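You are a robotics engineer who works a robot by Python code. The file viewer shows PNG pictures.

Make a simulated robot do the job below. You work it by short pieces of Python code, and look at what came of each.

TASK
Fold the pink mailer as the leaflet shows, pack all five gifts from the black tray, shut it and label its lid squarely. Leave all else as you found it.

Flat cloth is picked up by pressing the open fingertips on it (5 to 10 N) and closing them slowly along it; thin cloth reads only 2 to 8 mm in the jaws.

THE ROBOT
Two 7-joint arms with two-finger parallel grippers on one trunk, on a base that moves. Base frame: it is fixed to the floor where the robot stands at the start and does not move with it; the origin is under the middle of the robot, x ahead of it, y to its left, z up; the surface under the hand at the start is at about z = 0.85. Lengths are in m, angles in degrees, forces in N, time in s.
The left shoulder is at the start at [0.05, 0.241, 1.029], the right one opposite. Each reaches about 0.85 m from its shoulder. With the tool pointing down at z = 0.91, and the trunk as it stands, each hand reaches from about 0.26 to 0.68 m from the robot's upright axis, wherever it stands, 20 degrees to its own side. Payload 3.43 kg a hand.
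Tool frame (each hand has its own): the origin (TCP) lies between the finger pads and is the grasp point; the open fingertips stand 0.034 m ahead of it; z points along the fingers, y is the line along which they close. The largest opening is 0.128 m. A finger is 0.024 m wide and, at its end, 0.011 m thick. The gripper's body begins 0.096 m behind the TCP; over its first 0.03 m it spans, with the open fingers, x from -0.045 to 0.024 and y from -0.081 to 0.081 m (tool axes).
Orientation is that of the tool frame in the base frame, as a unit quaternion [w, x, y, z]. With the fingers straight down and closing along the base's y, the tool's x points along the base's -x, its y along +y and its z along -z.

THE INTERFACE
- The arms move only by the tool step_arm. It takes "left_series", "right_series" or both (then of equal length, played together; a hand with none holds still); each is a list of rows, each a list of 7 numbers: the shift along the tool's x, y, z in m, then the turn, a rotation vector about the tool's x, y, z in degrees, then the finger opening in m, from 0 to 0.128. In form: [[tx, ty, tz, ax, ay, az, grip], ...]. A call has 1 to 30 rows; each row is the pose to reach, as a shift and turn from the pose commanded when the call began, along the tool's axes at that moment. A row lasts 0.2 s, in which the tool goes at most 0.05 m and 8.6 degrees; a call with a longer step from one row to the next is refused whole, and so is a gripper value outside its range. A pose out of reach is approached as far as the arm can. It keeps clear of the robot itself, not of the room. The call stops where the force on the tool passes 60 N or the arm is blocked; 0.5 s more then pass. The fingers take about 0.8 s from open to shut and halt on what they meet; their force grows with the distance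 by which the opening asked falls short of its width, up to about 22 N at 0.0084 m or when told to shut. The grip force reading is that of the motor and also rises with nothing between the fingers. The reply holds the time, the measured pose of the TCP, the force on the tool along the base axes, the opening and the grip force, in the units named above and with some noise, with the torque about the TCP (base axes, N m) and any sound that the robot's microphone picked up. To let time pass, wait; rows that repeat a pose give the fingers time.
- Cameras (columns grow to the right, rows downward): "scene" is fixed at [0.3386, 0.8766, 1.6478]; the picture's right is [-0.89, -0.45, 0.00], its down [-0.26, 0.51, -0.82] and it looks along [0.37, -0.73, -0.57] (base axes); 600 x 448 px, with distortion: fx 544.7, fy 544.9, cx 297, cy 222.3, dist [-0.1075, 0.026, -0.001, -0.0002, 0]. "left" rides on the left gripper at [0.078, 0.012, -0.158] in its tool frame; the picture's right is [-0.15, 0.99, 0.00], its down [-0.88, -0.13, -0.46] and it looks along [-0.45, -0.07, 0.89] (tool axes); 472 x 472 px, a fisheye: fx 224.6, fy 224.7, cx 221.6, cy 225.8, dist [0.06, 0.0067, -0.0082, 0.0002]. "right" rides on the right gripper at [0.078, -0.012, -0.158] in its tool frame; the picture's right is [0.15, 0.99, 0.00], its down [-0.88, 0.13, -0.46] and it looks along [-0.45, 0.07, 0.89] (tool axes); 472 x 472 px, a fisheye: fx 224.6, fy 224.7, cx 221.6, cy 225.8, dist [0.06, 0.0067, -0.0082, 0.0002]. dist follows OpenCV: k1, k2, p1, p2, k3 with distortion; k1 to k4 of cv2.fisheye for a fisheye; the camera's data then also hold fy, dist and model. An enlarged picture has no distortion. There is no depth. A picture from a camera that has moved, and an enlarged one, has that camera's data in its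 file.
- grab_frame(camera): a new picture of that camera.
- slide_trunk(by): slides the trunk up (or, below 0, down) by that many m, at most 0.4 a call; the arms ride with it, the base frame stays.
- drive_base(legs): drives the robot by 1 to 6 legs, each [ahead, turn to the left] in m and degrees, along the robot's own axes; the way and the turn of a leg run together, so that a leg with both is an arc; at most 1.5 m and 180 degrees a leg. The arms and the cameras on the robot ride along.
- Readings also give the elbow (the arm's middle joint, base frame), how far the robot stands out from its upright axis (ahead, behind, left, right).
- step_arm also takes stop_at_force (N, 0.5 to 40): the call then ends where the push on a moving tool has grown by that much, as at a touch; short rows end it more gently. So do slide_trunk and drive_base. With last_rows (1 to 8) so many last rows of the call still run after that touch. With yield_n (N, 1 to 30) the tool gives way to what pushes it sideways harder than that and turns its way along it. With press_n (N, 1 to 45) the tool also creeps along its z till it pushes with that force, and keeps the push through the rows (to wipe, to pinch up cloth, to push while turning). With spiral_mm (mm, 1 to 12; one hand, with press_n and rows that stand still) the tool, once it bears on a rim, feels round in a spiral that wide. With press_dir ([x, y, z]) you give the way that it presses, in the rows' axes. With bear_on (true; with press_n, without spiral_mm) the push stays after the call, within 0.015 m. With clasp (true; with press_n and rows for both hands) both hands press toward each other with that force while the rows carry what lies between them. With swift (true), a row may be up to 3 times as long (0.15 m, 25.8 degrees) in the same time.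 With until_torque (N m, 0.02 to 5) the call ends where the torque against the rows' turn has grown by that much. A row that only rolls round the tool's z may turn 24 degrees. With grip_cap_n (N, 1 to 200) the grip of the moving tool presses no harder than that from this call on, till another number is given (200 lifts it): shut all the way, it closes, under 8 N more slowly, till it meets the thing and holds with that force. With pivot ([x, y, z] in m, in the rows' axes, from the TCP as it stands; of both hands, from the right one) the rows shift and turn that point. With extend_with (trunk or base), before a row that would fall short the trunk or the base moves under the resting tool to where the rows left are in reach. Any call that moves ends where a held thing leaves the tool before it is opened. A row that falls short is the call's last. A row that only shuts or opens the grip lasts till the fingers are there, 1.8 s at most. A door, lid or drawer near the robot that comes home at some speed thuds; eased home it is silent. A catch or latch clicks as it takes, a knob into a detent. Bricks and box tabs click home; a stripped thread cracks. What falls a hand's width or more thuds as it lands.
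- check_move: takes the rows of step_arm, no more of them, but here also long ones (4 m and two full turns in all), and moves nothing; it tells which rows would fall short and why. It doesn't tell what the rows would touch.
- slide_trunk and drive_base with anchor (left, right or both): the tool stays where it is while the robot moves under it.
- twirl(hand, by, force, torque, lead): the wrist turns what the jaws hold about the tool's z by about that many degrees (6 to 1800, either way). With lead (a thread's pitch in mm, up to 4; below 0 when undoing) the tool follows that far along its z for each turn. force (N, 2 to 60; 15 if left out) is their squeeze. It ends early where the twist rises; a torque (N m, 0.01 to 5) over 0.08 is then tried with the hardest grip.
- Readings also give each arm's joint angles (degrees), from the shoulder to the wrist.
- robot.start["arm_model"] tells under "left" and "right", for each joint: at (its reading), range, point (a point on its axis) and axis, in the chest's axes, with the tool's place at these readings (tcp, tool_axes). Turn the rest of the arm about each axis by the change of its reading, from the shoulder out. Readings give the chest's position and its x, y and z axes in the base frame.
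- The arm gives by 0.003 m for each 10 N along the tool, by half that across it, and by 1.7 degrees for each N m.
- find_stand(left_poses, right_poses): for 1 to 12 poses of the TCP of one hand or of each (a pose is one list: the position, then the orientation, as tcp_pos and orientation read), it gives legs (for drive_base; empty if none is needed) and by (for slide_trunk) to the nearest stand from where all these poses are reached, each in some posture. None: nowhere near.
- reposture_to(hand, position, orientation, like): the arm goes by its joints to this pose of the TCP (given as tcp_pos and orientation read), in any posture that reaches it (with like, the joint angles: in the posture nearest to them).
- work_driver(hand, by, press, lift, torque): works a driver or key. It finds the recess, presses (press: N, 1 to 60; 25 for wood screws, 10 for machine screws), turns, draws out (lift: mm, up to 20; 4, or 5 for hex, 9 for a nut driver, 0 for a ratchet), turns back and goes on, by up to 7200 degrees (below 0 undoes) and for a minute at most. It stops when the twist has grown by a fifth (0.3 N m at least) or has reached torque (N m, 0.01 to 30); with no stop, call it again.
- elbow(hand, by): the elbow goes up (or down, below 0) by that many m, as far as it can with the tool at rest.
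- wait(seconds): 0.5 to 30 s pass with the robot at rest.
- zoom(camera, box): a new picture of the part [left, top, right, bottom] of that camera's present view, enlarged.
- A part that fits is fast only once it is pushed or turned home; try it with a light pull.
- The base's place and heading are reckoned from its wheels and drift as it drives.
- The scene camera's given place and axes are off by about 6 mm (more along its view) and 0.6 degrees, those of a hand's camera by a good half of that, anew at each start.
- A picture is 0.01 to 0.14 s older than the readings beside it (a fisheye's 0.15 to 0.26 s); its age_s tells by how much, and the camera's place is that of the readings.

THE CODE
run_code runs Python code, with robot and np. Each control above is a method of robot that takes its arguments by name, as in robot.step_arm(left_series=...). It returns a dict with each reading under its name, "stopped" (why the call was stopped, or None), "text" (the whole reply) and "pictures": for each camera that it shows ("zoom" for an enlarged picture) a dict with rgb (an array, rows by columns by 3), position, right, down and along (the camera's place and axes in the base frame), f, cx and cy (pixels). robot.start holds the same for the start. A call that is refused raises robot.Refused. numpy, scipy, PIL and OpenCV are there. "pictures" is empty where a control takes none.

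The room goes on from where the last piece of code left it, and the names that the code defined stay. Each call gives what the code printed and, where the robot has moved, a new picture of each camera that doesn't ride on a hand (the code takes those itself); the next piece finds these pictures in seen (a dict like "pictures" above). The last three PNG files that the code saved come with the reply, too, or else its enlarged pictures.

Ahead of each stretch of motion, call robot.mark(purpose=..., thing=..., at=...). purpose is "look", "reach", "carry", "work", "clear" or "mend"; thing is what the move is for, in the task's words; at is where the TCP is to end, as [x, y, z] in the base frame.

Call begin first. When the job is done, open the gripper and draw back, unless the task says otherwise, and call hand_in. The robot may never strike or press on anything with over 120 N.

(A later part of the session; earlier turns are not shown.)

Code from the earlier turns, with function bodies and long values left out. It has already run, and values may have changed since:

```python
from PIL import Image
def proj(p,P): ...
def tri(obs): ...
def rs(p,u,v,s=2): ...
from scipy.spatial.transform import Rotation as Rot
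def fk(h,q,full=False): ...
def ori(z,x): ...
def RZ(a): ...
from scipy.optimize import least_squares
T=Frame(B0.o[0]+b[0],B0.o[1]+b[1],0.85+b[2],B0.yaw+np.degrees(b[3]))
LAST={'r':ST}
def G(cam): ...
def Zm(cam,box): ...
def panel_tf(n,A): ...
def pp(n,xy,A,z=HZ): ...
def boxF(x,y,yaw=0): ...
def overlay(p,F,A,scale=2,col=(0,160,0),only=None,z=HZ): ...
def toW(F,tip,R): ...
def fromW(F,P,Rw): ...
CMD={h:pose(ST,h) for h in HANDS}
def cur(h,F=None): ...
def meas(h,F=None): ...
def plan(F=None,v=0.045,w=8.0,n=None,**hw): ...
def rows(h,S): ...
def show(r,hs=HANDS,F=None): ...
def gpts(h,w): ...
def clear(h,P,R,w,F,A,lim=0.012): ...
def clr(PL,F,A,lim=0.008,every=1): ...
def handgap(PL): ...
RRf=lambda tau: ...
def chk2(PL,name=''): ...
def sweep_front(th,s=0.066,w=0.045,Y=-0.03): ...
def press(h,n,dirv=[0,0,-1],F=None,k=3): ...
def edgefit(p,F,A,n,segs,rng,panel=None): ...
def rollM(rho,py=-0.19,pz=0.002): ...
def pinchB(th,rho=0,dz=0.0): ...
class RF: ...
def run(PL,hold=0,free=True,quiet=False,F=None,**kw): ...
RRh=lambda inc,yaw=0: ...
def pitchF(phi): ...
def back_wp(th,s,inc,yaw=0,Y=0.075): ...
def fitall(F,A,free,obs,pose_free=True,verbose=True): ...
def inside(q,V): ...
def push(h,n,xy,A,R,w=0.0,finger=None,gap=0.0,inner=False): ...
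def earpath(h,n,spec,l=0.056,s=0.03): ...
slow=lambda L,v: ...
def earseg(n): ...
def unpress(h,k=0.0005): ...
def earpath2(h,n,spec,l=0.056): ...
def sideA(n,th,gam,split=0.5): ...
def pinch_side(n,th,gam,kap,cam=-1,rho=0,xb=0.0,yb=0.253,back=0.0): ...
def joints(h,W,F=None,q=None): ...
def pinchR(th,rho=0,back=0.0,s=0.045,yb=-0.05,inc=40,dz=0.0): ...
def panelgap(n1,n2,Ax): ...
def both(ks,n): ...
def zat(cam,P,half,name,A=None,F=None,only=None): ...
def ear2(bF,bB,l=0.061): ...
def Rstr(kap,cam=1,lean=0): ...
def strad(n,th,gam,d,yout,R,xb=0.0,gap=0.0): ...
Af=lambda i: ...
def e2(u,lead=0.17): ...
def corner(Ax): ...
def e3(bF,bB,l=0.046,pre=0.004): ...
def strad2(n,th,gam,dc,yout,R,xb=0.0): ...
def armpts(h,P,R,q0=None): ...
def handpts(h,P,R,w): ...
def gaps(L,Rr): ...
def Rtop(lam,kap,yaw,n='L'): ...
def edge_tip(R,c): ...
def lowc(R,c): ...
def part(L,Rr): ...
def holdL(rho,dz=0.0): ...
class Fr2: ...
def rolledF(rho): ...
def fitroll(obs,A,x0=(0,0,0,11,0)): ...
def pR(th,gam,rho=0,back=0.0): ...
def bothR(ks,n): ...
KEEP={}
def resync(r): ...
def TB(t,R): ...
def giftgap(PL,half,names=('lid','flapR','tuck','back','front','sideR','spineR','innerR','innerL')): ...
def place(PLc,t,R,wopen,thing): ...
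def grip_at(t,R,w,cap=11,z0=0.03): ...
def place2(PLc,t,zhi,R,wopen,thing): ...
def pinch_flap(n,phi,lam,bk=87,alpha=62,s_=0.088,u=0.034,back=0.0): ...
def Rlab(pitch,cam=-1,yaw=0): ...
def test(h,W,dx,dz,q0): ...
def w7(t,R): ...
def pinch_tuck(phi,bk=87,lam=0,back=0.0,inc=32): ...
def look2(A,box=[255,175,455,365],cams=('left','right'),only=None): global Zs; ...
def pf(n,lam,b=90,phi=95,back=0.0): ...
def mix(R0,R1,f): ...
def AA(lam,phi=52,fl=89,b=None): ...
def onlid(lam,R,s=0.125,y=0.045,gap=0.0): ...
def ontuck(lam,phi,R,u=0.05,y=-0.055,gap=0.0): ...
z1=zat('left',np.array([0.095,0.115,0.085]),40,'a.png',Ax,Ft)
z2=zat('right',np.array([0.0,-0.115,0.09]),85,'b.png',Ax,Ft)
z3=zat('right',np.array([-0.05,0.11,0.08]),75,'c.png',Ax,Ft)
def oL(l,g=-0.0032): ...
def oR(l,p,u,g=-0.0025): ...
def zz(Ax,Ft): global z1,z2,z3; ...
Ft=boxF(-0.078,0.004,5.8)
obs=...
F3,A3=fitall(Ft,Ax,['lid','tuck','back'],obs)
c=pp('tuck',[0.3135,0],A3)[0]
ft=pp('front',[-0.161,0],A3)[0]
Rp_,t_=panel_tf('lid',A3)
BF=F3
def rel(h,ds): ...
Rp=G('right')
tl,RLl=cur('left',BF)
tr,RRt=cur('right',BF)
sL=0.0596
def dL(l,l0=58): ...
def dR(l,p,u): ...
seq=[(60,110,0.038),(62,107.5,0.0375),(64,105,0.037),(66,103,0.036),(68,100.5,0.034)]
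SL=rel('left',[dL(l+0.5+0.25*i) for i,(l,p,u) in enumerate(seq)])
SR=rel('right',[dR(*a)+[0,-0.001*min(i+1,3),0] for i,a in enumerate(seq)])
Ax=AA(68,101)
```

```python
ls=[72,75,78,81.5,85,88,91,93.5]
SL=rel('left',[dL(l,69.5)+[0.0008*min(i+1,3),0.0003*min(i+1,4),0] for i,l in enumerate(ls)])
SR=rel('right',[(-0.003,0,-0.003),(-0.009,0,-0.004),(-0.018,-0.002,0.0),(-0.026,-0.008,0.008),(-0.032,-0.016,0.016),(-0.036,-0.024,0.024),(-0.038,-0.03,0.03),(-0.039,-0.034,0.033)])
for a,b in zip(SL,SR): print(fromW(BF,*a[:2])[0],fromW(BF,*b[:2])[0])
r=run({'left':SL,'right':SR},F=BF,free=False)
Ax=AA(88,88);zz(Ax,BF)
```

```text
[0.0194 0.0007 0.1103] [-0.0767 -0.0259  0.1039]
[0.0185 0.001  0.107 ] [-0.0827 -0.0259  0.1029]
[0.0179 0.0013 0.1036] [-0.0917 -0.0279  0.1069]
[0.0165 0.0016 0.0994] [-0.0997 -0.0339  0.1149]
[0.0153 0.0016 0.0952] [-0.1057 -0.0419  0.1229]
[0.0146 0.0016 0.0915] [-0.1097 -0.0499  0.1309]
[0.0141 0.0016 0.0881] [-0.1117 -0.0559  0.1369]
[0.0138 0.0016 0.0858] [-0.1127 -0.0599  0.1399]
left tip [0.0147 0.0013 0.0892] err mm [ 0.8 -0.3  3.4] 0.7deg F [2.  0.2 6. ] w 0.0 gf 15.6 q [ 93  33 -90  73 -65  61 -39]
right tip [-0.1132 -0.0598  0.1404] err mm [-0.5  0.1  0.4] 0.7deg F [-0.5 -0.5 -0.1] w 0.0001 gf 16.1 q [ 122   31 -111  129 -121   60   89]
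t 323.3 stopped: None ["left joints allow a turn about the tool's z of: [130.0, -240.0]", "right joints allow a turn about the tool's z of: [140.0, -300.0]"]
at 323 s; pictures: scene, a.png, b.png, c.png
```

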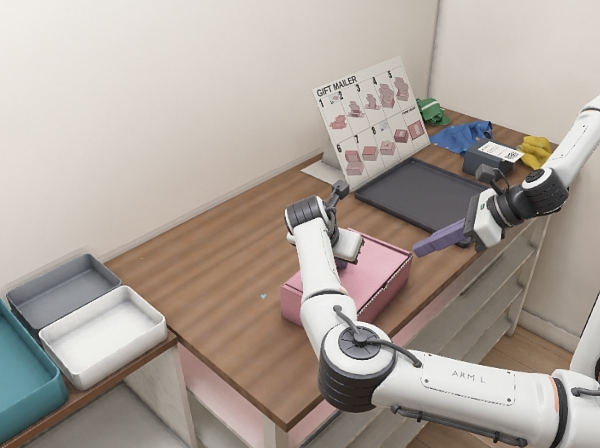

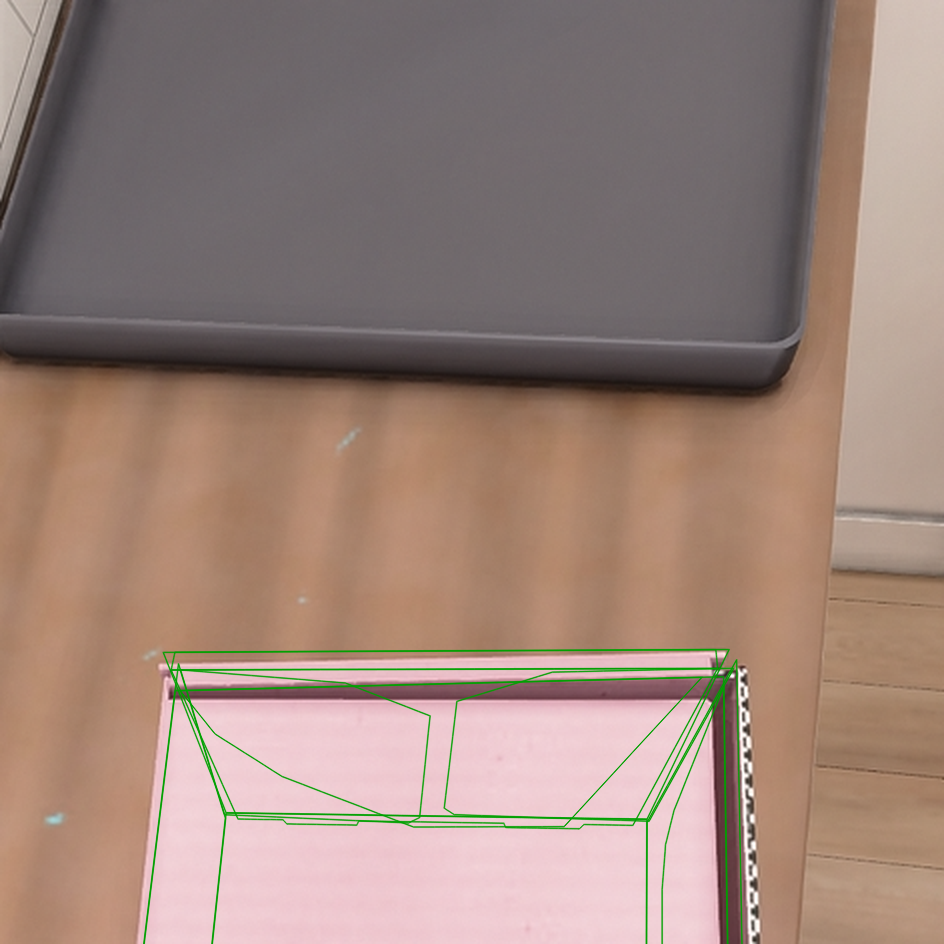

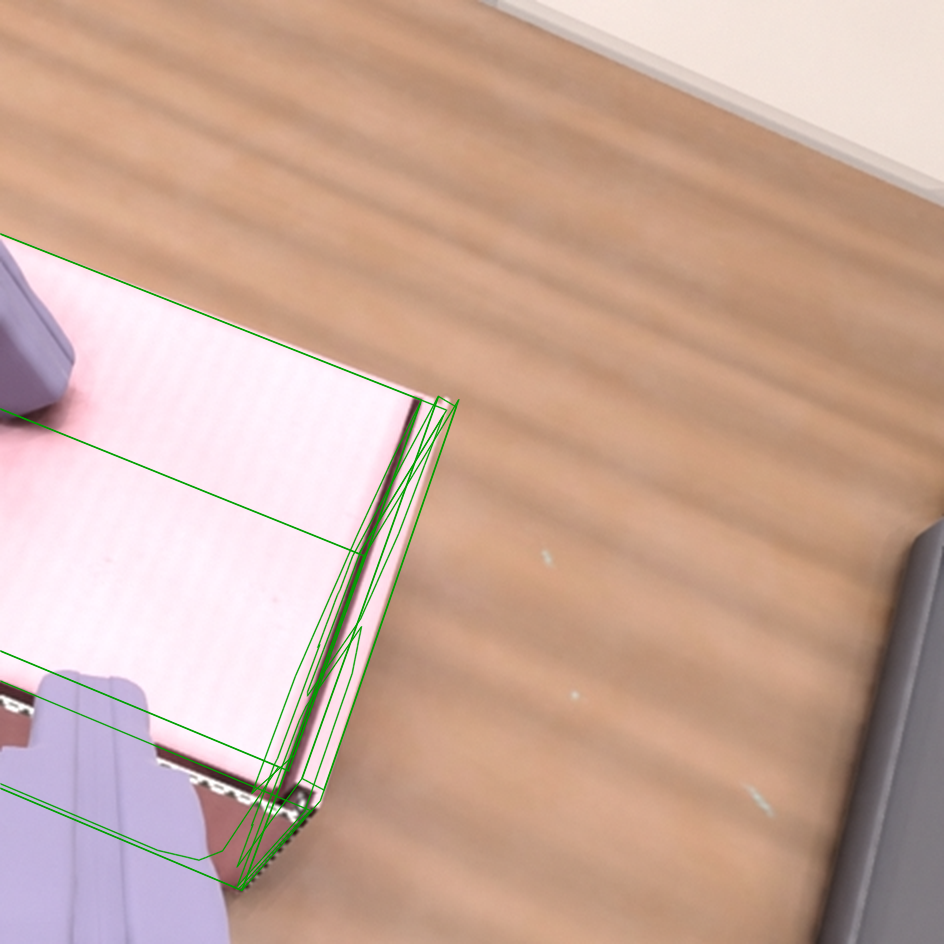

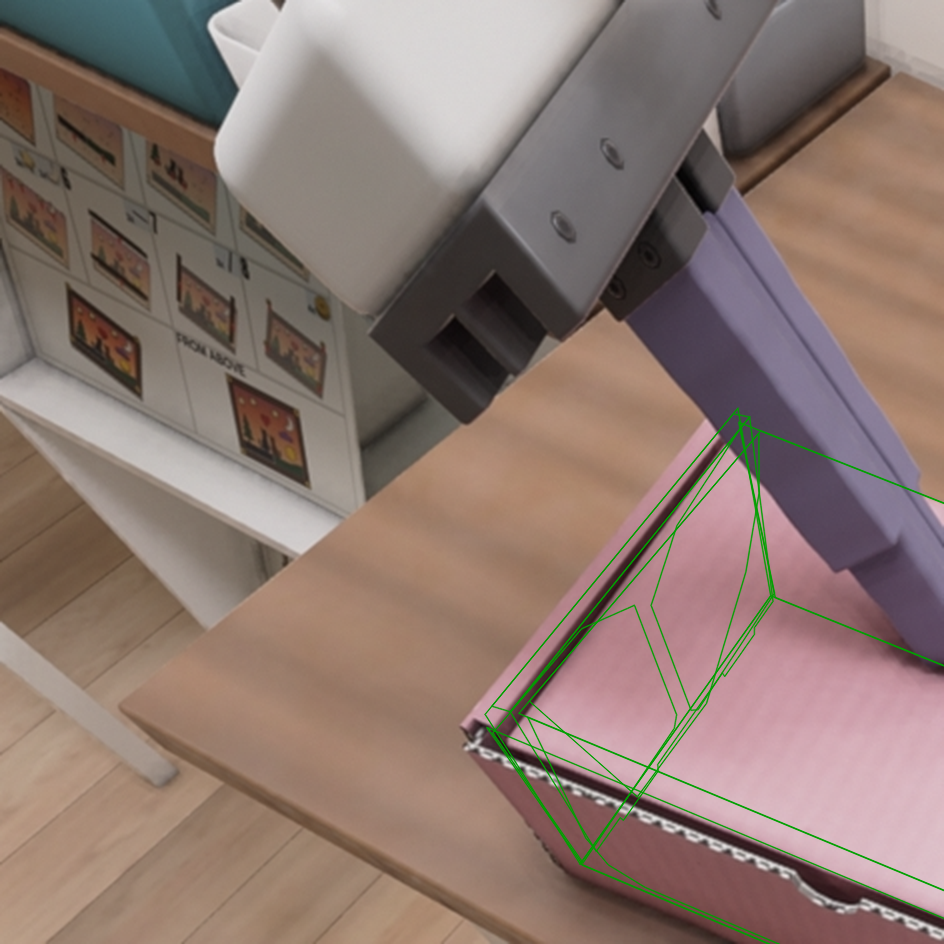

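```python
tr,Rr0=cur('right',T);print(tr,Rr0)
def Rroll(pitch,roll,yaw=0):
    p=np.radians(pitch);R=RZ(yaw)@ori([np.cos(p),0,-np.sin(p)],[0,0,1]);return R@Rot.from_euler('z',roll,degrees=True).as_matrix()
print(np.round(Rroll(0,90)-Rlab(0,-1),3))
WR=[(np.array([-0.195,-0.20,0.155]),Rroll(38,10,15),0.0),(np.array([-0.185,-0.50,0.155]),Rroll(30,32,3),0.03),(np.array([-0.17,-0.70,0.135]),Rroll(22,52,0),0.03)]
WR2=[(np.array([-0.155,-0.728,0.095]),Rroll(9,78,0),0.03),(np.array([-0.135,-0.733,0.073]),Rroll(0,90,0),0.03),(np.array([-0.093,-0.733,0.072]),Rroll(0,90,0),0.03)]
q=joints('right',WR+WR2,F=T)
tl,RLl=cur('left',BF)
WL=[TB2 for TB2 in [(T.l(BF.w(tl+[0,0,0.02])),T.R.T@BF.R@RLl,0.0,0.008),(T.l(BF.w([0.035,0.045,0.16])),T.R.T@BF.R@RLl,0.0,0.015)]]
PL=plan(F=T,left=WL,right=WR);chk2(PL)
clr({'right':PL['right']},BF,AA(91,88),0.02)
PL2=plan(F=T,right=WR+WR2);chk2(PL2);clr(PL2,BF,AA(91,88),0.03)
WB=[(np.array([-0.035,0,0.13]),Rlab(8,-1)),(np.array([-0.035,0,0.097]),Rlab(8,-1)),(np.array([-0.085,0,0.104]),Rlab(8,-1))]
_=joints('right',WB,F=BF,q=q)
```

```text
[-0.1835 -0.0685  0.1399] [[ 0.6177  0.3843  0.6861]
 [ 0.2571 -0.9232  0.2856]
 [ 0.7431  0.     -0.6691]]
[[ 0.  0.  0.]
 [ 0. -0.  0.]
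 [ 0.  0.  0.]]
  q [  97   60  -84  142 -128   75   82] err 0.000 0.0 elbow [-0.46 -0.55  0.29] wrist [-0.4  -0.26  0.32]
  q [  76  109  -76  127 -111   32   62] err 0.000 0.0 elbow [-0.71 -0.59  0.3 ] wrist [-0.42 -0.51  0.29]
  q [ 75 107 -86  90 -31  20  -8] err 0.000 0.0 elbow [-0.7  -0.59  0.29] wrist [-0.42 -0.7   0.24]
  q [ 53  98 -87  77  52  32 -59] err 0.000 0.0 elbow [-0.65 -0.6   0.29] wrist [-0.42 -0.73  0.14]
  q [ 31  88 -72  65  65  46 -57] err 0.000 0.0 elbow [-0.61 -0.6   0.25] wrist [-0.41 -0.73  0.07]
  q [ 30  80 -60  58  52  40 -50] err 0.000 0.0 elbow [-0.59 -0.59  0.22] wrist [-0.36 -0.73  0.07]
 14 ['every row is in reach']
 21 ['every row is in reach']
  q [  73   11 -100  111  164   95 -172] err 0.012 4.3 elbow [-0.33 -0.33  0.18] wrist [-0.38 -0.03  0.14]
  q [  70   10 -101  109  164   94 -172] err 0.005 1.8 elbow [-0.34 -0.33  0.17] wrist [-0.38 -0.03  0.12]
  q [  71    9 -104  118  164  104 -172] err 0.005 1.6 elbow [-0.34 -0.32  0.17] wrist [-0.43 -0.04  0.13]
at 323 s; pictures: scene
```

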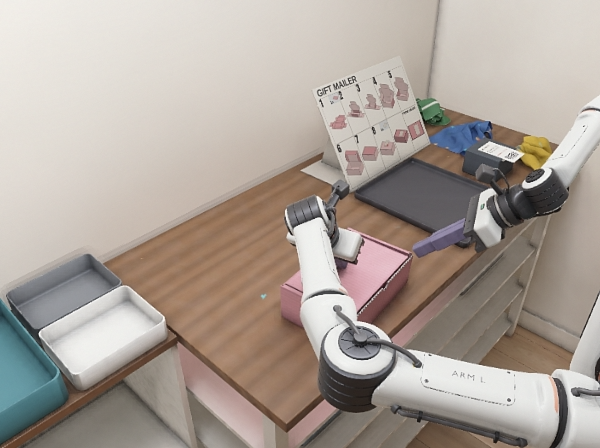

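```python
r=LAST['r'];c=np.array(r['chest position']);Rc=np.array(r['chest axes']).T
Wlook=(np.array([-0.16,-0.725,0.12]),Rroll(14,72,0))
q1=joints('right',[Wlook],F=T,q=np.array([55,95,-85,77,-128,-32,121.]))
q2=joints('right',WR2[1:],F=T,q=q1)
WC=[(np.array([-0.11,-0.733,0.115]),Rlab(2,-1)),(np.array([-0.125,-0.56,0.135]),Rlab(3,-1,1)),(np.array([-0.125,-0.4,0.14]),Rlab(5,-1,3)),(np.array([-0.12,-0.2,0.14]),Rlab(7,-1,5))]
q3=joints('right',WC,F=T,q=q2)
_=joints('right',WB,F=BF,q=q3)
```

```text
  q [  -9  114  -46   81 -103  -43  111] err 0.000 0.0 elbow [-0.6  -0.58  0.38] wrist [-0.42 -0.72  0.19]
  q [   9   88  -48   65 -117  -45  123] err 0.000 0.0 elbow [-0.61 -0.6   0.25] wrist [-0.41 -0.73  0.07]
  q [  47   81  -83   58 -120  -42  127] err 0.000 0.0 elbow [-0.58 -0.59  0.23] wrist [-0.36 -0.73  0.07]
  q [  37   90  -68   68 -125  -36  131] err 0.000 0.0 elbow [-0.61 -0.6   0.26] wrist [-0.38 -0.73  0.12]
  q [ 34 101 -66 110 -71 -31  72] err 0.000 0.0 elbow [-0.65 -0.6   0.31] wrist [-0.39 -0.56  0.15]
  q [ 29  90 -54 132 -30 -43  21] err 0.000 0.0 elbow [-0.61 -0.6   0.26] wrist [-0.39 -0.41  0.16]
  q [ 31  42 -50 135 -19 -71 -26] err 0.000 0.0 elbow [-0.49 -0.49  0.07] wrist [-0.39 -0.22  0.17]
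  q [ 33   1 -60 112 -37 -78 -36] err 0.000 0.0 elbow [-0.45 -0.28  0.02] wrist [-0.38 -0.03  0.17]
  q [ 30   3 -61 109 -40 -74 -32] err 0.000 0.0 elbow [-0.47 -0.29  0.01] wrist [-0.38 -0.03  0.13]
  q [ 20   1 -61 118 -47 -76 -39] err 0.000 0.0 elbow [-0.51 -0.28 -0.02] wrist [-0.43 -0.04  0.14]
at 323 s; pictures: none, as the robot has not moved
```

```python
def ik0(h,W,q0,F=T):
    P,R=toW(F,W[0],W[1]);P=Rc.T@(P-c);R=Rc.T@R;q=np.array(q0,float)
    for k in range(200):
        p,Rr,pts,axs=fk(h,q,True);e=np.r_[P-p,0.3*Rot.from_matrix(R@Rr.T).as_rotvec()];J=np.vstack([np.cross(axs,p-pts).T,0.3*axs.T])
        dq=np.degrees(J.T@np.linalg.solve(J@J.T+1e-4*np.eye(6),e));q+=dq*min(1,10/max(abs(dq).max(),1e-9))
    return q,np.linalg.norm(e)
q0=np.array(r['right_joint angles'])
q1,e=ik0('right',Wlook,[65,98,-92,78,-130,-30,115]);print(np.round(q1),e)
for f in np.linspace(0,1,11):
    p,R,pts,_=fk('right',q0+(q1-q0)*f,True);P=Rc@p+c;R=Rc@R;t,Rt=fromW(T,P,R)
    Q=T.l(np.vstack(list(gpts('right',0.0).values()))@R.T+P);m=Q[:,0]>-0.21
    print(round(f,1),'tip',np.round(t,3),'z',np.round(Rt[:,2],2),'low over table',np.round(Q[m,2].min(),3) if m.any() else None,'elbow',np.round(T.l(Rc@pts[3]+c),2),clear('right',P,R,0.0,BF,AA(91,88),0.03))
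```

```text
[  57.  103.  -83.   81. -150.  -24.  136.] 4.697655564084866e-16
0.0 tip [-0.186 -0.069  0.141] z [ 0.68  0.29 -0.67] low over table 0.132 elbow [-0.39 -0.43  0.41] []
0.1 tip [-0.149 -0.071  0.15 ] z [ 0.67  0.4  -0.62] low over table 0.138 elbow [-0.4  -0.47  0.38] []
0.2 tip [-0.108 -0.096  0.157] z [ 0.69  0.47 -0.55] low over table 0.144 elbow [-0.41 -0.5   0.34] []
0.3 tip [-0.067 -0.142  0.159] z [ 0.74  0.48 -0.47] low over table 0.145 elbow [-0.43 -0.52  0.31] []
0.4 tip [-0.033 -0.209  0.153] z [ 0.79  0.46 -0.4 ] low over table 0.134 elbow [-0.46 -0.55  0.29] []
0.5 tip [-0.012 -0.29   0.141] z [ 0.85  0.4  -0.34] low over table 0.11 elbow [-0.49 -0.57  0.27] []
0.6 tip [-0.009 -0.382  0.125] z [ 0.9   0.32 -0.29] low over table 0.087 elbow [-0.53 -0.58  0.26] []
0.7 tip [-0.024 -0.477  0.111] z [ 0.94  0.23 -0.26] low over table 0.069 elbow [-0.56 -0.59  0.26] []
0.8 tip [-0.057 -0.569  0.104] z [ 0.96  0.14 -0.24] low over table 0.058 elbow [-0.6  -0.6   0.26] []
0.9 tip [-0.104 -0.653  0.106] z [ 0.97  0.06 -0.23] low over table 0.092 elbow [-0.64 -0.6   0.28] []
1.0 tip [-0.16  -0.725  0.12 ] z [ 0.97  0.   -0.24] low over table 0.106 elbow [-0.67 -0.6   0.3 ] []
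at 323 s; pictures: none, as the robot has not moved
```

```python
tl,RLl=cur('left',BF)
WL=[(tl+[0,0,0.012],RLl,0.0,0.006),(np.array([0.03,0.03,0.15]),RLl,0.0,0.018)]
robot.mark(purpose='clear',thing="pink mailer's lid",at=[float(x) for x in toW(BF,WL[-1][0],WL[-1][1])[0]])
PL=plan(F=BF,left=WL)
r=run(PL,F=BF)
BK=90
Ax=AA(91,88)
Lp=G('left');Image.fromarray(overlay(Lp,BF,Ax,only=['lid','front','spineL','spineR'])).save('l.png')
z1=zat('left',np.array([0.0,-0.115,0.085]),70,'a.png')
z2=zat('right',np.array([-0.06,0.0,0.085]),130,'b.png')
```

```text
left tip [0.0283 0.0302 0.1505] err mm [-1.   0.   0.2] 0.9deg F [ 0.2 -0.5 -0.3] w 0.0 gf 16.0 q [ 98  33 -87  66 -62  70 -42]
right tip [-0.1128 -0.0599  0.14  ] err mm [-0.1  0.   0.1] 0.7deg F [-0.1 -0.9 -0.5] w 0.0001 gf 15.3 q [ 122   31 -111  129 -121   60   89]
t 324.8 stopped: None ["left joints allow a turn about the tool's z of: [130.0, -240.0]"]
at 325 s; pictures: scene, l.png, a.png, b.png
```

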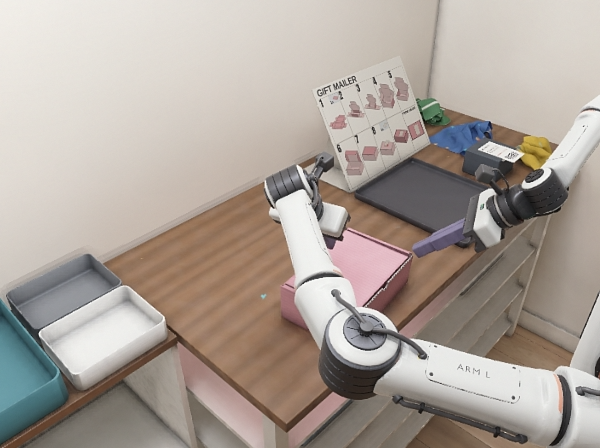

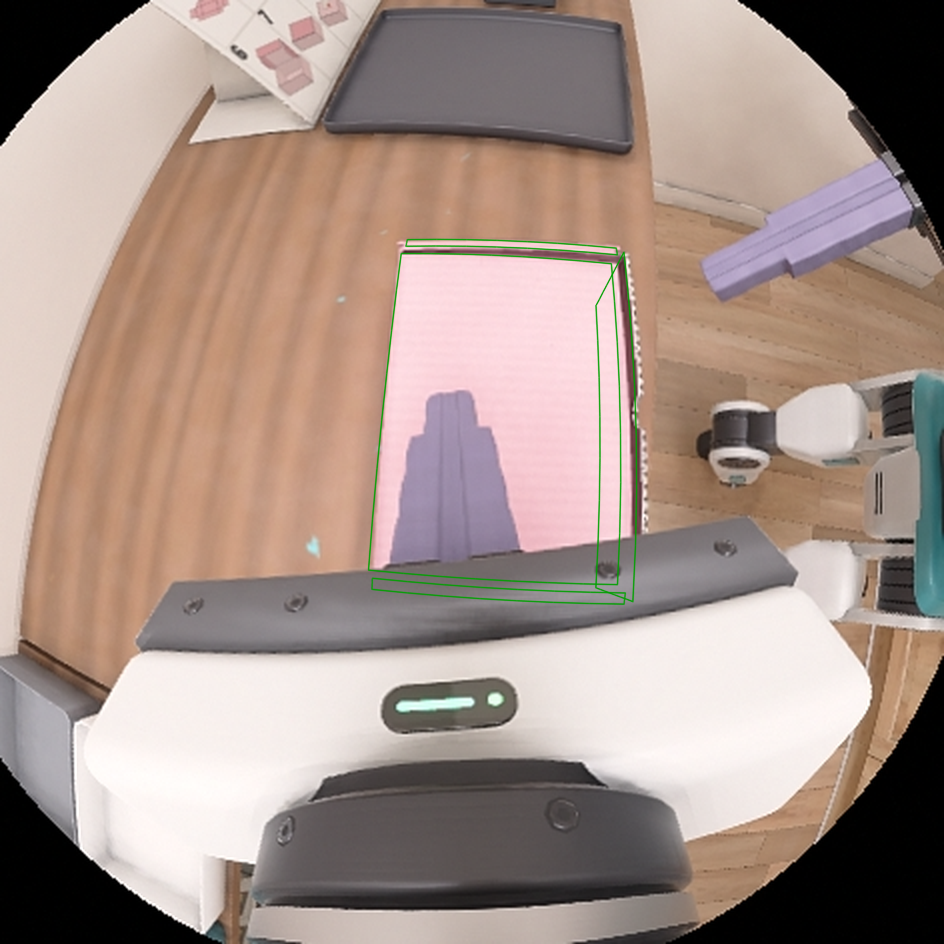

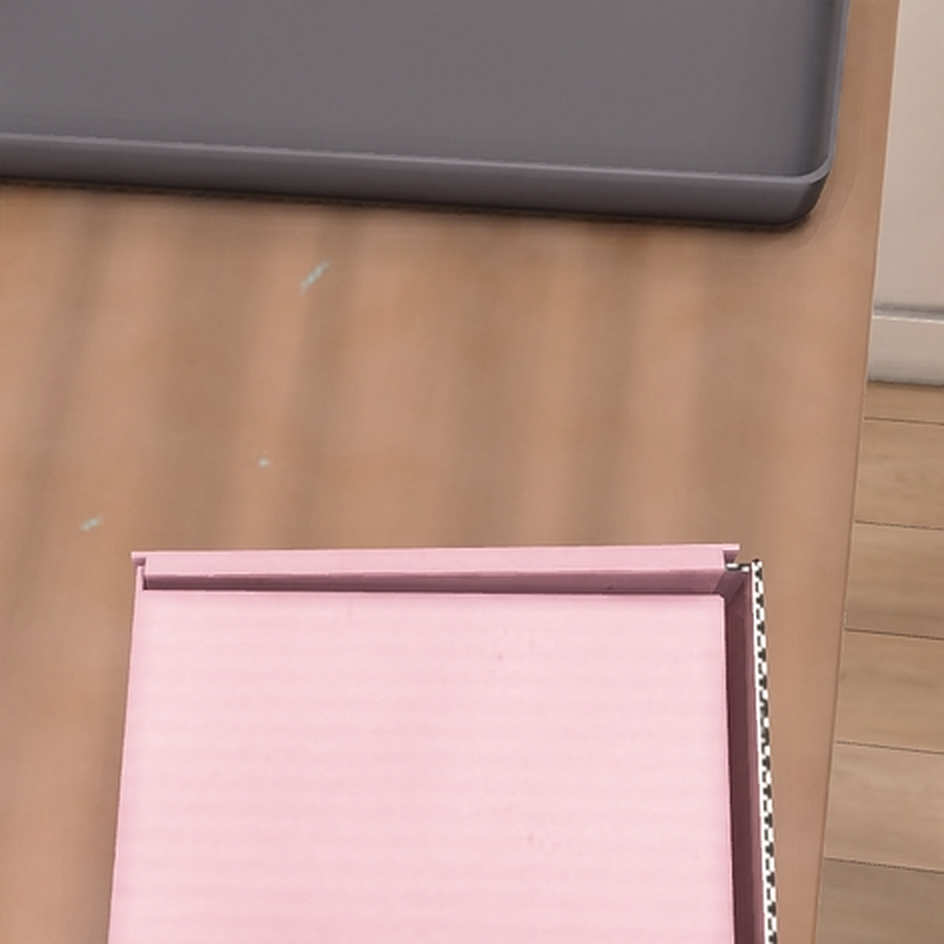

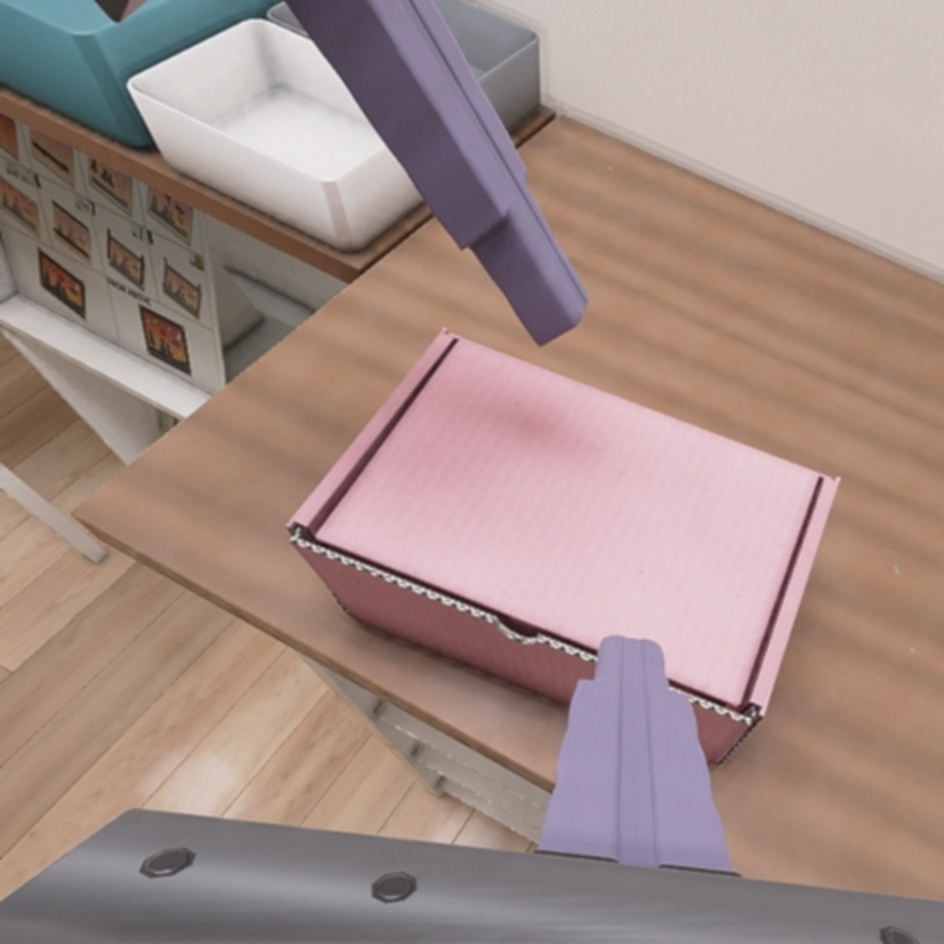

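```python
cor={'BL':(0.079,0.111),'BR':(0.079,-0.111),'FR':(-0.076,-0.111),'FL':(-0.076,0.111)}
Fg=boxF(-0.078,0.007,6.3)
ZC={}
ims=[]
for cam,ks in (('right',['BL','BR','FR','FL']),('left',['BR','FR'])):
    p=G(cam)
    for k in ks:
        uv=proj(p,Fg.w([*cor[k],0.083]))[0];hf=20
        z=Zm(cam,[uv[0]-hf,uv[1]-hf,uv[0]+hf,uv[1]+hf]);ZC[cam,k]=z;ims.append(z['rgb'])
print([i.shape for i in ims])
M=np.vstack([np.hstack(ims[:3]),np.hstack(ims[3:])]);Image.fromarray(M).save('a.png')
KEEP['shutR']=z2;KEEP['shutL']=z1
```

```text
[(472, 472, 3), (472, 472, 3), (472, 472, 3), (472, 472, 3), (472, 472, 3), (472, 472, 3)]
at 325 s; pictures: a.png
```

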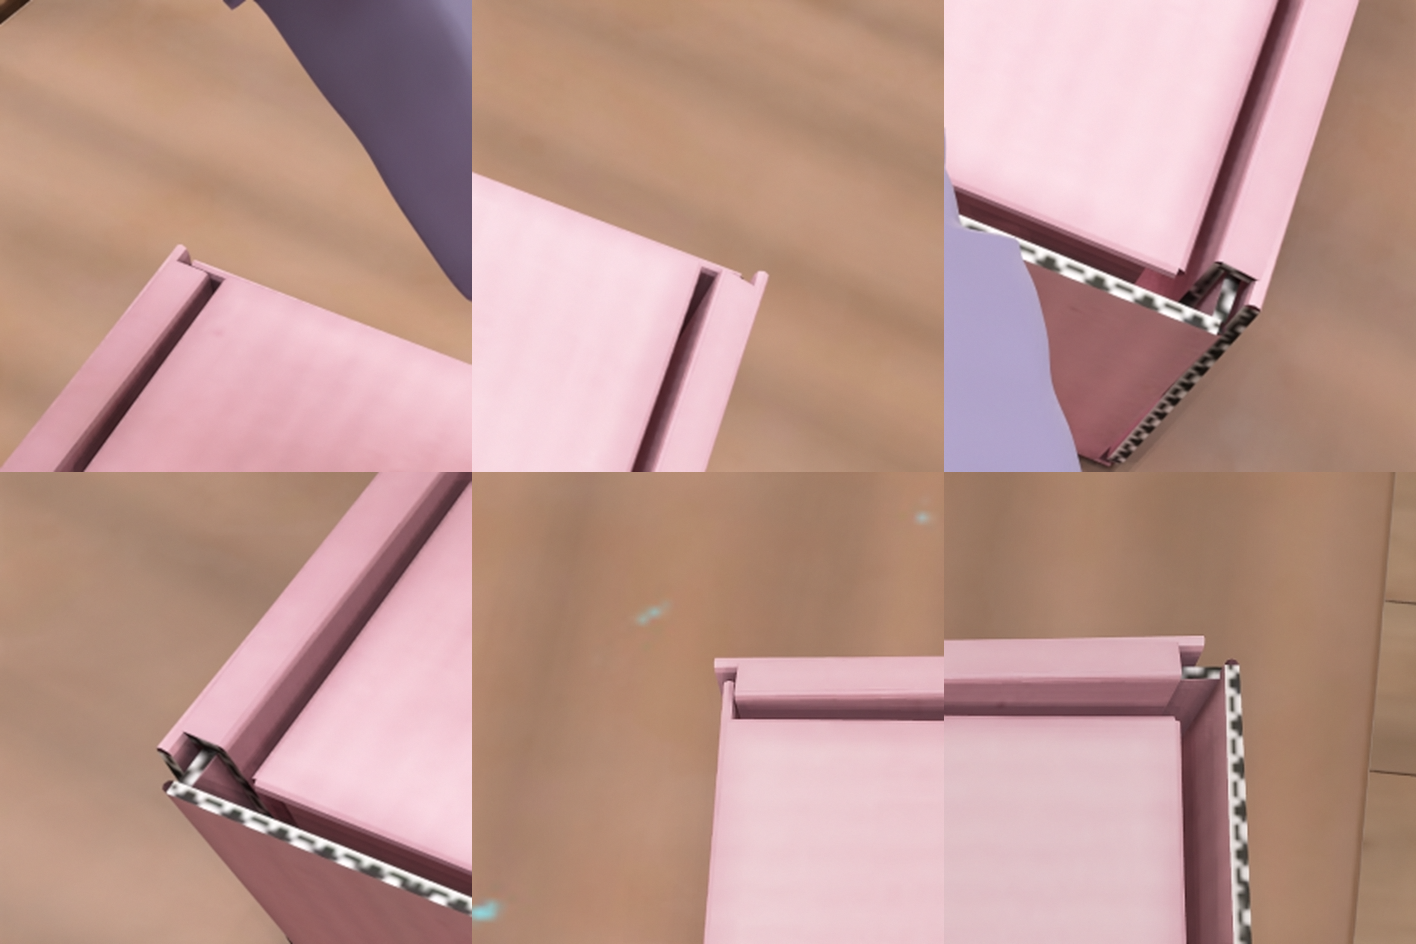

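```python
px={('right','BL'):(225,280),('right','BR'):(231,268),('right','FR'):(243,272),('right','FL'):(255,307),('left','BR'):(261,247),('left','FR'):(236,245)}
def lidpts(x):
    F=boxF(x[0],x[1],x[2]);a,b=x[3]/2,x[4]/2
    return F,{'BL':[a,b,x[5]],'BR':[a,-b,x[5]],'FR':[-a,-b,x[6]],'FL':[-a,b,x[6]]}
def res(x,cams=('left','right')):
    F,P=lidpts(x);return np.r_[np.concatenate([proj(ZC[k],F.w(P[k[1]]))[0]-px[k] for k in px if k[0] in cams]),(x[5]-0.0848)*3000]
so=least_squares(res,[-0.077,0.007,6.3,0.154,0.222,0.085,0.08],x_scale=[1e-3,1e-3,1,1e-3,1e-3,1e-3,1e-3]);print(so.x,np.round(so.fun))
so2=least_squares(lambda x:np.r_[res(x,('right',)),(x[5]-0.0848)*1e5],so.x,x_scale=[1e-3,1e-3,1,1e-3,1e-3,1e-3,1e-3]);print('right only',so2.x,np.round(so2.fun))
for k in ('BR','FR'):
    print(k,T.l(tri([(ZC['right',k],*px['right',k]),(ZC['left',k],*px['left',k])])[0]) if False else '')
```

```text
[-0.081   0.0058  7.4087  0.1544  0.2252  0.0828  0.0788] [ 2. -2.  1. -4.  1. -0. -2.  1.  5.  2. -1. -0. -6.]
right only [-0.0829  0.005   7.3362  0.1518  0.2234  0.0848  0.0803] [ 0. -0.  0.  0. -0. -1. -0.  0. -0. -0.]
BR 
FR 
at 325 s; pictures: none, as the robot has not moved
```

```python
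LF=boxF(-0.0815,0.0055,7.37)
r=LAST['r'];c=np.array(r['chest position']);Rc=np.array(r['chest axes']).T;q0=np.array(r['right_joint angles'])
Wlook=(np.array([-0.165,-0.725,0.14]),Rroll(15,70,0))
q1,e=ik0('right',Wlook,[45,103,-72,81,-140,-28,128]);print(np.round(q1),e)
for f in np.linspace(0,1,11):
    p,R,pts,_=fk('right',q0+(q1-q0)*f,True);P=Rc@p+c;R=Rc@R;t,Rt=fromW(T,P,R)
    Q=T.l(np.vstack(list(gpts('right',0.0).values()))@R.T+P);m=Q[:,0]>-0.21
    print(round(f,1),'tip',np.round(t,3),'low over table',np.round(Q[m,2].min(),3) if m.any() else None)
P,R=toW(T,*Wlook);qq=Rot.from_matrix(R).as_quat();quat=[qq[3],*qq[:3]]
robot.mark(purpose='reach',thing='label',at=[float(x) for x in toW(T,np.array([-0.093,-0.733,0.072]),Rlab(0,-1))[0]])
r=robot.reposture_to(hand='right',position=[float(x) for x in P],orientation=[float(x) for x in quat],like=[float(x) for x in q1])
LAST['r']=r;CMD['right']=(P,R)
show(r,F=T)
Rp=G('right');Image.fromarray(Rp['rgb']).resize((944,944),Image.LANCZOS).save('r.png')
zl=zat('right',np.array([-0.06,-0.733,0.06]),60,'a.png',None,T)
```

```text
[  41.  106.  -69.   83. -145.  -25.  134.] 5.086681025909398e-16
0.0 tip [-0.185 -0.07   0.14 ] low over table 0.131
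0.1 tip [-0.153 -0.068  0.146] low over table 0.134
0.2 tip [-0.114 -0.091  0.15 ] low over table 0.136
0.3 tip [-0.074 -0.139  0.147] low over table 0.133
0.4 tip [-0.041 -0.209  0.137] low over table 0.118
0.5 tip [-0.022 -0.296  0.121] low over table 0.092
0.6 tip [-0.022 -0.393  0.104] low over table 0.069
0.7 tip [-0.041 -0.491  0.093] low over table 0.054
0.8 tip [-0.075 -0.583  0.094] low over table 0.076
0.9 tip [-0.119 -0.663  0.109] low over table 0.096
1.0 tip [-0.165 -0.725  0.14 ] low over table 0.126
Traceback (most recent call last):
  File "code187", line 11, in <module>
    r=robot.reposture_to(hand='right',position=[float(x) for x in P],orientation=[float(x) for x in quat],like=[float(x) for x in q1])
Refused: it found no way there; nothing moved
at 325 s; pictures: scene
```

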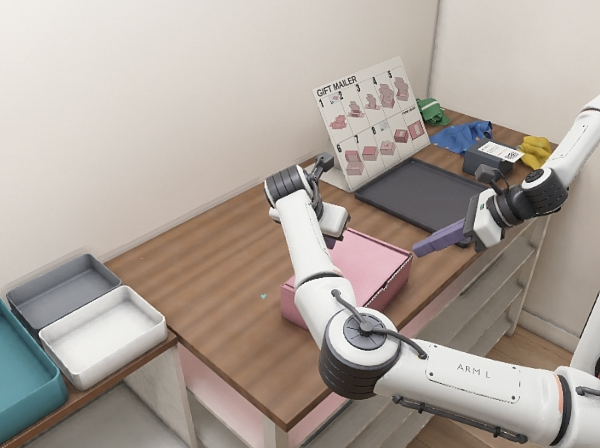

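```python
tr,Rr0=cur('right',T)
def toT(F,t,R): return T.l(F.w(t)),T.R.T@F.R@R
CMD['right']=toW(BF,np.array([-0.1127,-0.0599,0.1399]),RRt)
print(cur('right',T)[0],meas('right',T)[0])
pin=[(np.array([-0.135,-0.733,0.073]),Rroll(0,90,0)),(np.array([-0.093,-0.733,0.072]),Rroll(0,90,0))]
car=[(np.array([-0.11,-0.733,0.115]),Rlab(2,-1)),(np.array([-0.125,-0.56,0.135]),Rlab(3,-1,1)),(np.array([-0.125,-0.4,0.14]),Rlab(5,-1,3)),(np.array([-0.12,-0.2,0.14]),Rlab(7,-1,5)),toT(LF,[-0.04,0,0.13],Rlab(8,-1)),toT(LF,[-0.04,0,0.095],Rlab(8,-1)),toT(LF,[-0.09,0,0.1],Rlab(8,-1))]
def chkW(h,W,F=T):
    rr=robot.check_move(**{h+'_series':rows(h,[(*toW(F,w[0],w[1]),0.0) for w in W])});return rr['text']
print('straight:',chkW('right',[(w[0],w[1]) for w in WR+WR2[:1]]+pin+car))
q1,e=ik0('right',(np.array([-0.16,-0.725,0.12]),Rroll(14,72,0)),[65,98,-92,78,-130,-30,115])
Wj=[]
for f in np.linspace(0,1,13)[1:]:
    p,R,pts,_=fk('right',q0+(q1-q0)*f,True);Wj.append(fromW(T,Rc@p+c,Rc@R))
print('joint-like:',chkW('right',Wj+pin+car))
```

```text
[-0.1835 -0.0685  0.1399] [-0.1837 -0.0685  0.14  ]
straight: every row is in reach
joint-like: every row is in reach
at 325 s; pictures: scene
```

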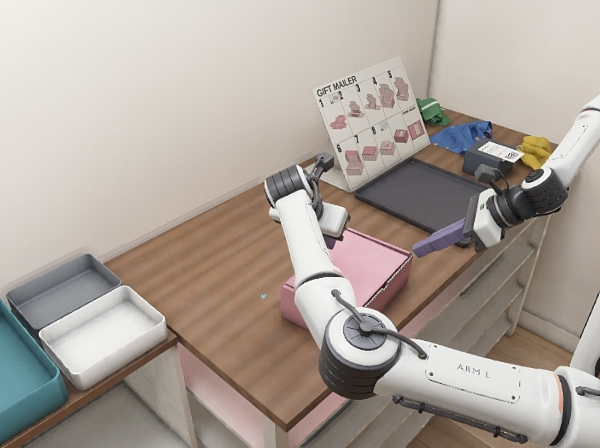

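```python
Wj2=[]
for i,(t,R) in enumerate(Wj):
    f=(i+1)/12;t=t.copy();t[2]=max(t[2],0.15-0.03*f);t[0]=-0.172+0.75*(t[0]+0.172) if i<11 else t[0]
    Wj2.append((t,R,0.0 if i<7 else 0.03))
print(chkW('right',[(w[0],w[1]) for w in Wj2]+pin+car))
PL=plan(F=T,right=Wj2);PL['right']=[(P,R,0.0 if g<0.015 else 0.03) for P,R,g in PL['right']]
clr(PL,BF,AA(91,88),0.03);handgap(PL);chk2(PL)
r=run(PL,F=T)
print(chkW('right',pin+car))
Rp=G('right');Image.fromarray(Rp['rgb']).resize((944,944),Image.LANCZOS).save('r.png')
zl=zat('right',np.array([-0.06,-0.733,0.06]),60,'a.png',None,T)
```

```text
right hand would fall short: row 18, 19, 20, 21 (row 18: joint 5, 7 at its end (1 is at the shoulder); short by 0.013 m and 1.0 degrees; another posture of the arm reaches the last pose; with extend_with the robot looks for a place from which the rows are in reach)
hand gap mm [134 126 123 128 139 161 192 231 274 317 361 405 443 486 530 572 614 654 692 730]
 20 ['every row is in reach']
   right off its aim by mm [ 8.1 -0.3 -0.5]
left tip [-0.0512  0.0375  0.1494] err mm [ 1.1  1.  -0.9] 0.5deg F [ 0.1 -0.1  0.3] w 0.0 gf 16.3 q [ 98  32 -87  65 -62  71 -42]
right tip [-0.152  -0.7248  0.1193] err mm [-0.   0.5 -0.1] 0.9deg F [ 0.6  1.  -0.2] w 0.0297 gf 0.0 q [  72  102  -93   80 -164  -24  147]
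t 330.6 stopped: None ["right joints allow a turn about the tool's z of: [40.0, -320.0]"]
every row is in reach
at 331 s; pictures: scene, r.png, a.png
```

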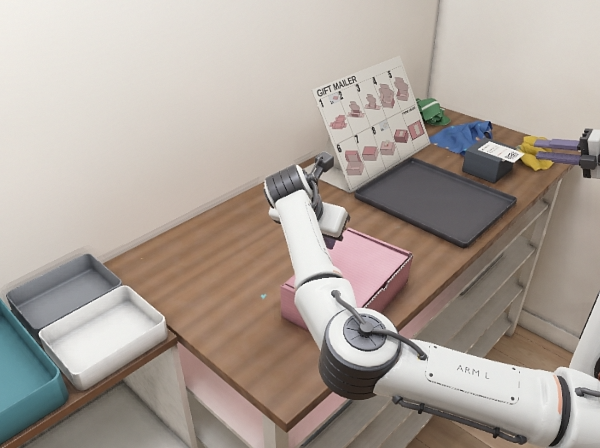

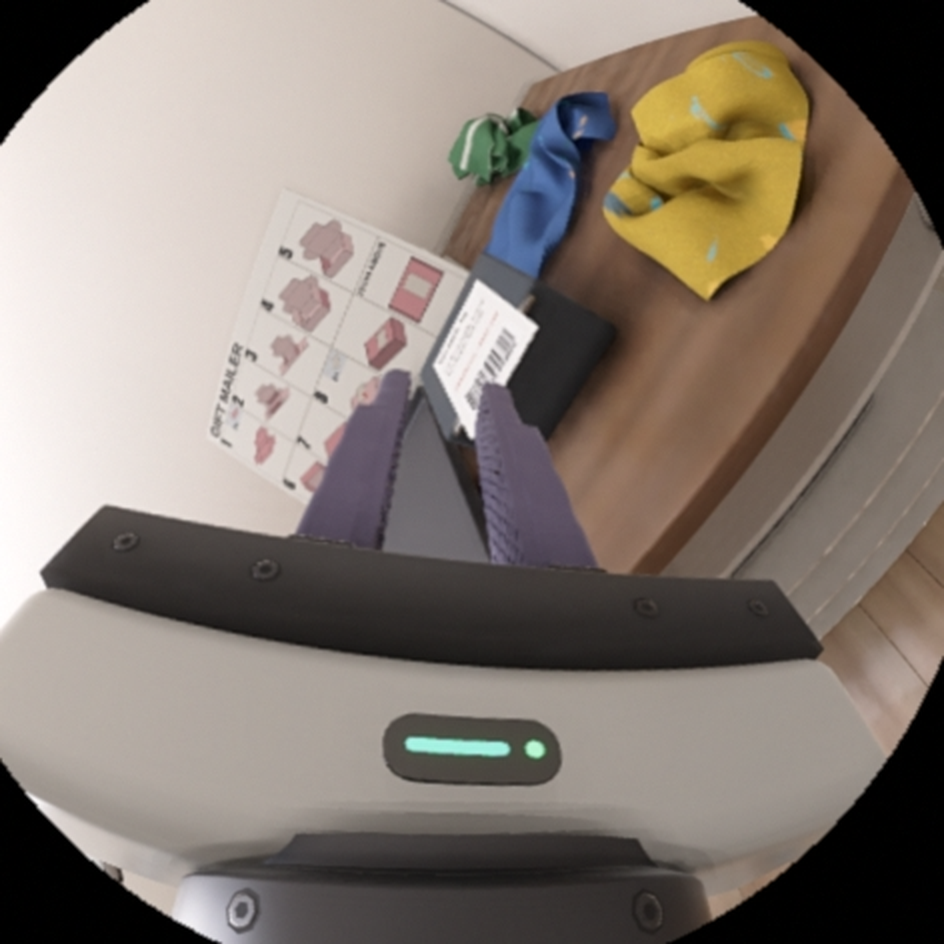

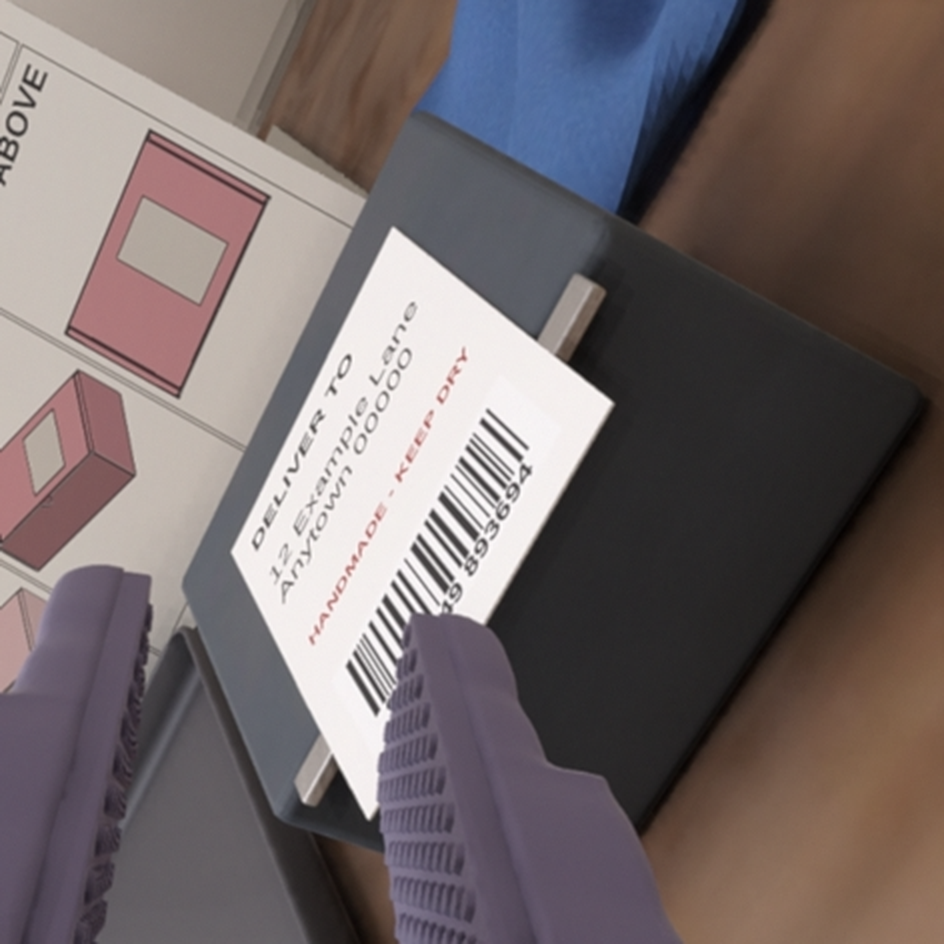

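```python
KEEP['labA']=zl
lp={'FL':(230,551),'FR':(394,226),'NR':(615,403),'NL':(368,820)}
def onz(ray_,z,F=T):
    o,d=ray_;o=F.l(o);d=F.R.T@d;return o+d*(z-o[2])/d[2]
for z in (0.067,0.071,0.075):
    P={k:onz(rs(zl,*v),z) for k,v in lp.items()}
    print(z,{k:np.round(v[:2],4) for k,v in P.items()},'len',np.linalg.norm(P['FL']-P['NL']).round(4),np.linalg.norm(P['FR']-P['NR']).round(4),'wid',np.linalg.norm(P['FL']-P['FR']).round(4),np.linalg.norm(P['NL']-P['NR']).round(4))
    print('   bar front',onz(rs(zl,606,291),z),onz(rs(zl,312,806),z-0.003),'top corner',onz(rs(zl,612,216),z-0.001))
print('foot',onz(rs(zl,924,395),0))
zs=Zm('scene',[458,128,534,185]);Image.fromarray(zs['rgb']).resize((zs['rgb'].shape[1]*2,zs['rgb'].shape[0]*2),Image.LANCZOS).save('s.png')
zL=zat('left',np.array([-0.06,-0.733,0.06]),25,'l.png',None,T) if proj(G('left'),T.w([-0.06,-0.733,0.06]))[0][1]>5 else None
```

```text
0.067 {'FL': array([ 0.0187, -0.6873]), 'FR': array([ 0.0171, -0.7671]), 'NR': array([-0.1024, -0.7675]), 'NL': array([-0.1016, -0.688 ])} len 0.1203 0.1195 wid 0.0798 0.0795
   bar front [-0.0818 -0.7798  0.067 ] [-0.0751 -0.6748  0.064 ] top corner [-0.0688 -0.7897  0.066 ]
0.071 {'FL': array([ 0.0079, -0.6905]), 'FR': array([ 0.0064, -0.7678]), 'NR': array([-0.1093, -0.7682]), 'NL': array([-0.1086, -0.6912])} len 0.1165 0.1157 wid 0.0773 0.077
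   bar front [-0.0894 -0.7802  0.071 ] [-0.0827 -0.6784  0.068 ] top corner [-0.0767 -0.7897  0.07  ]
0.075 {'FL': array([-0.0028, -0.6938]), 'FR': array([-0.0043, -0.7686]), 'NR': array([-0.1163, -0.7689]), 'NL': array([-0.1156, -0.6944])} len 0.1127 0.112 wid 0.0748 0.0745
   bar front [-0.097  -0.7805  0.075 ] [-0.0903 -0.6819  0.072 ] top corner [-0.0847 -0.7897  0.074 ]
foot [-0.0783 -0.7889  0.    ]
at 331 s; pictures: s.png
```

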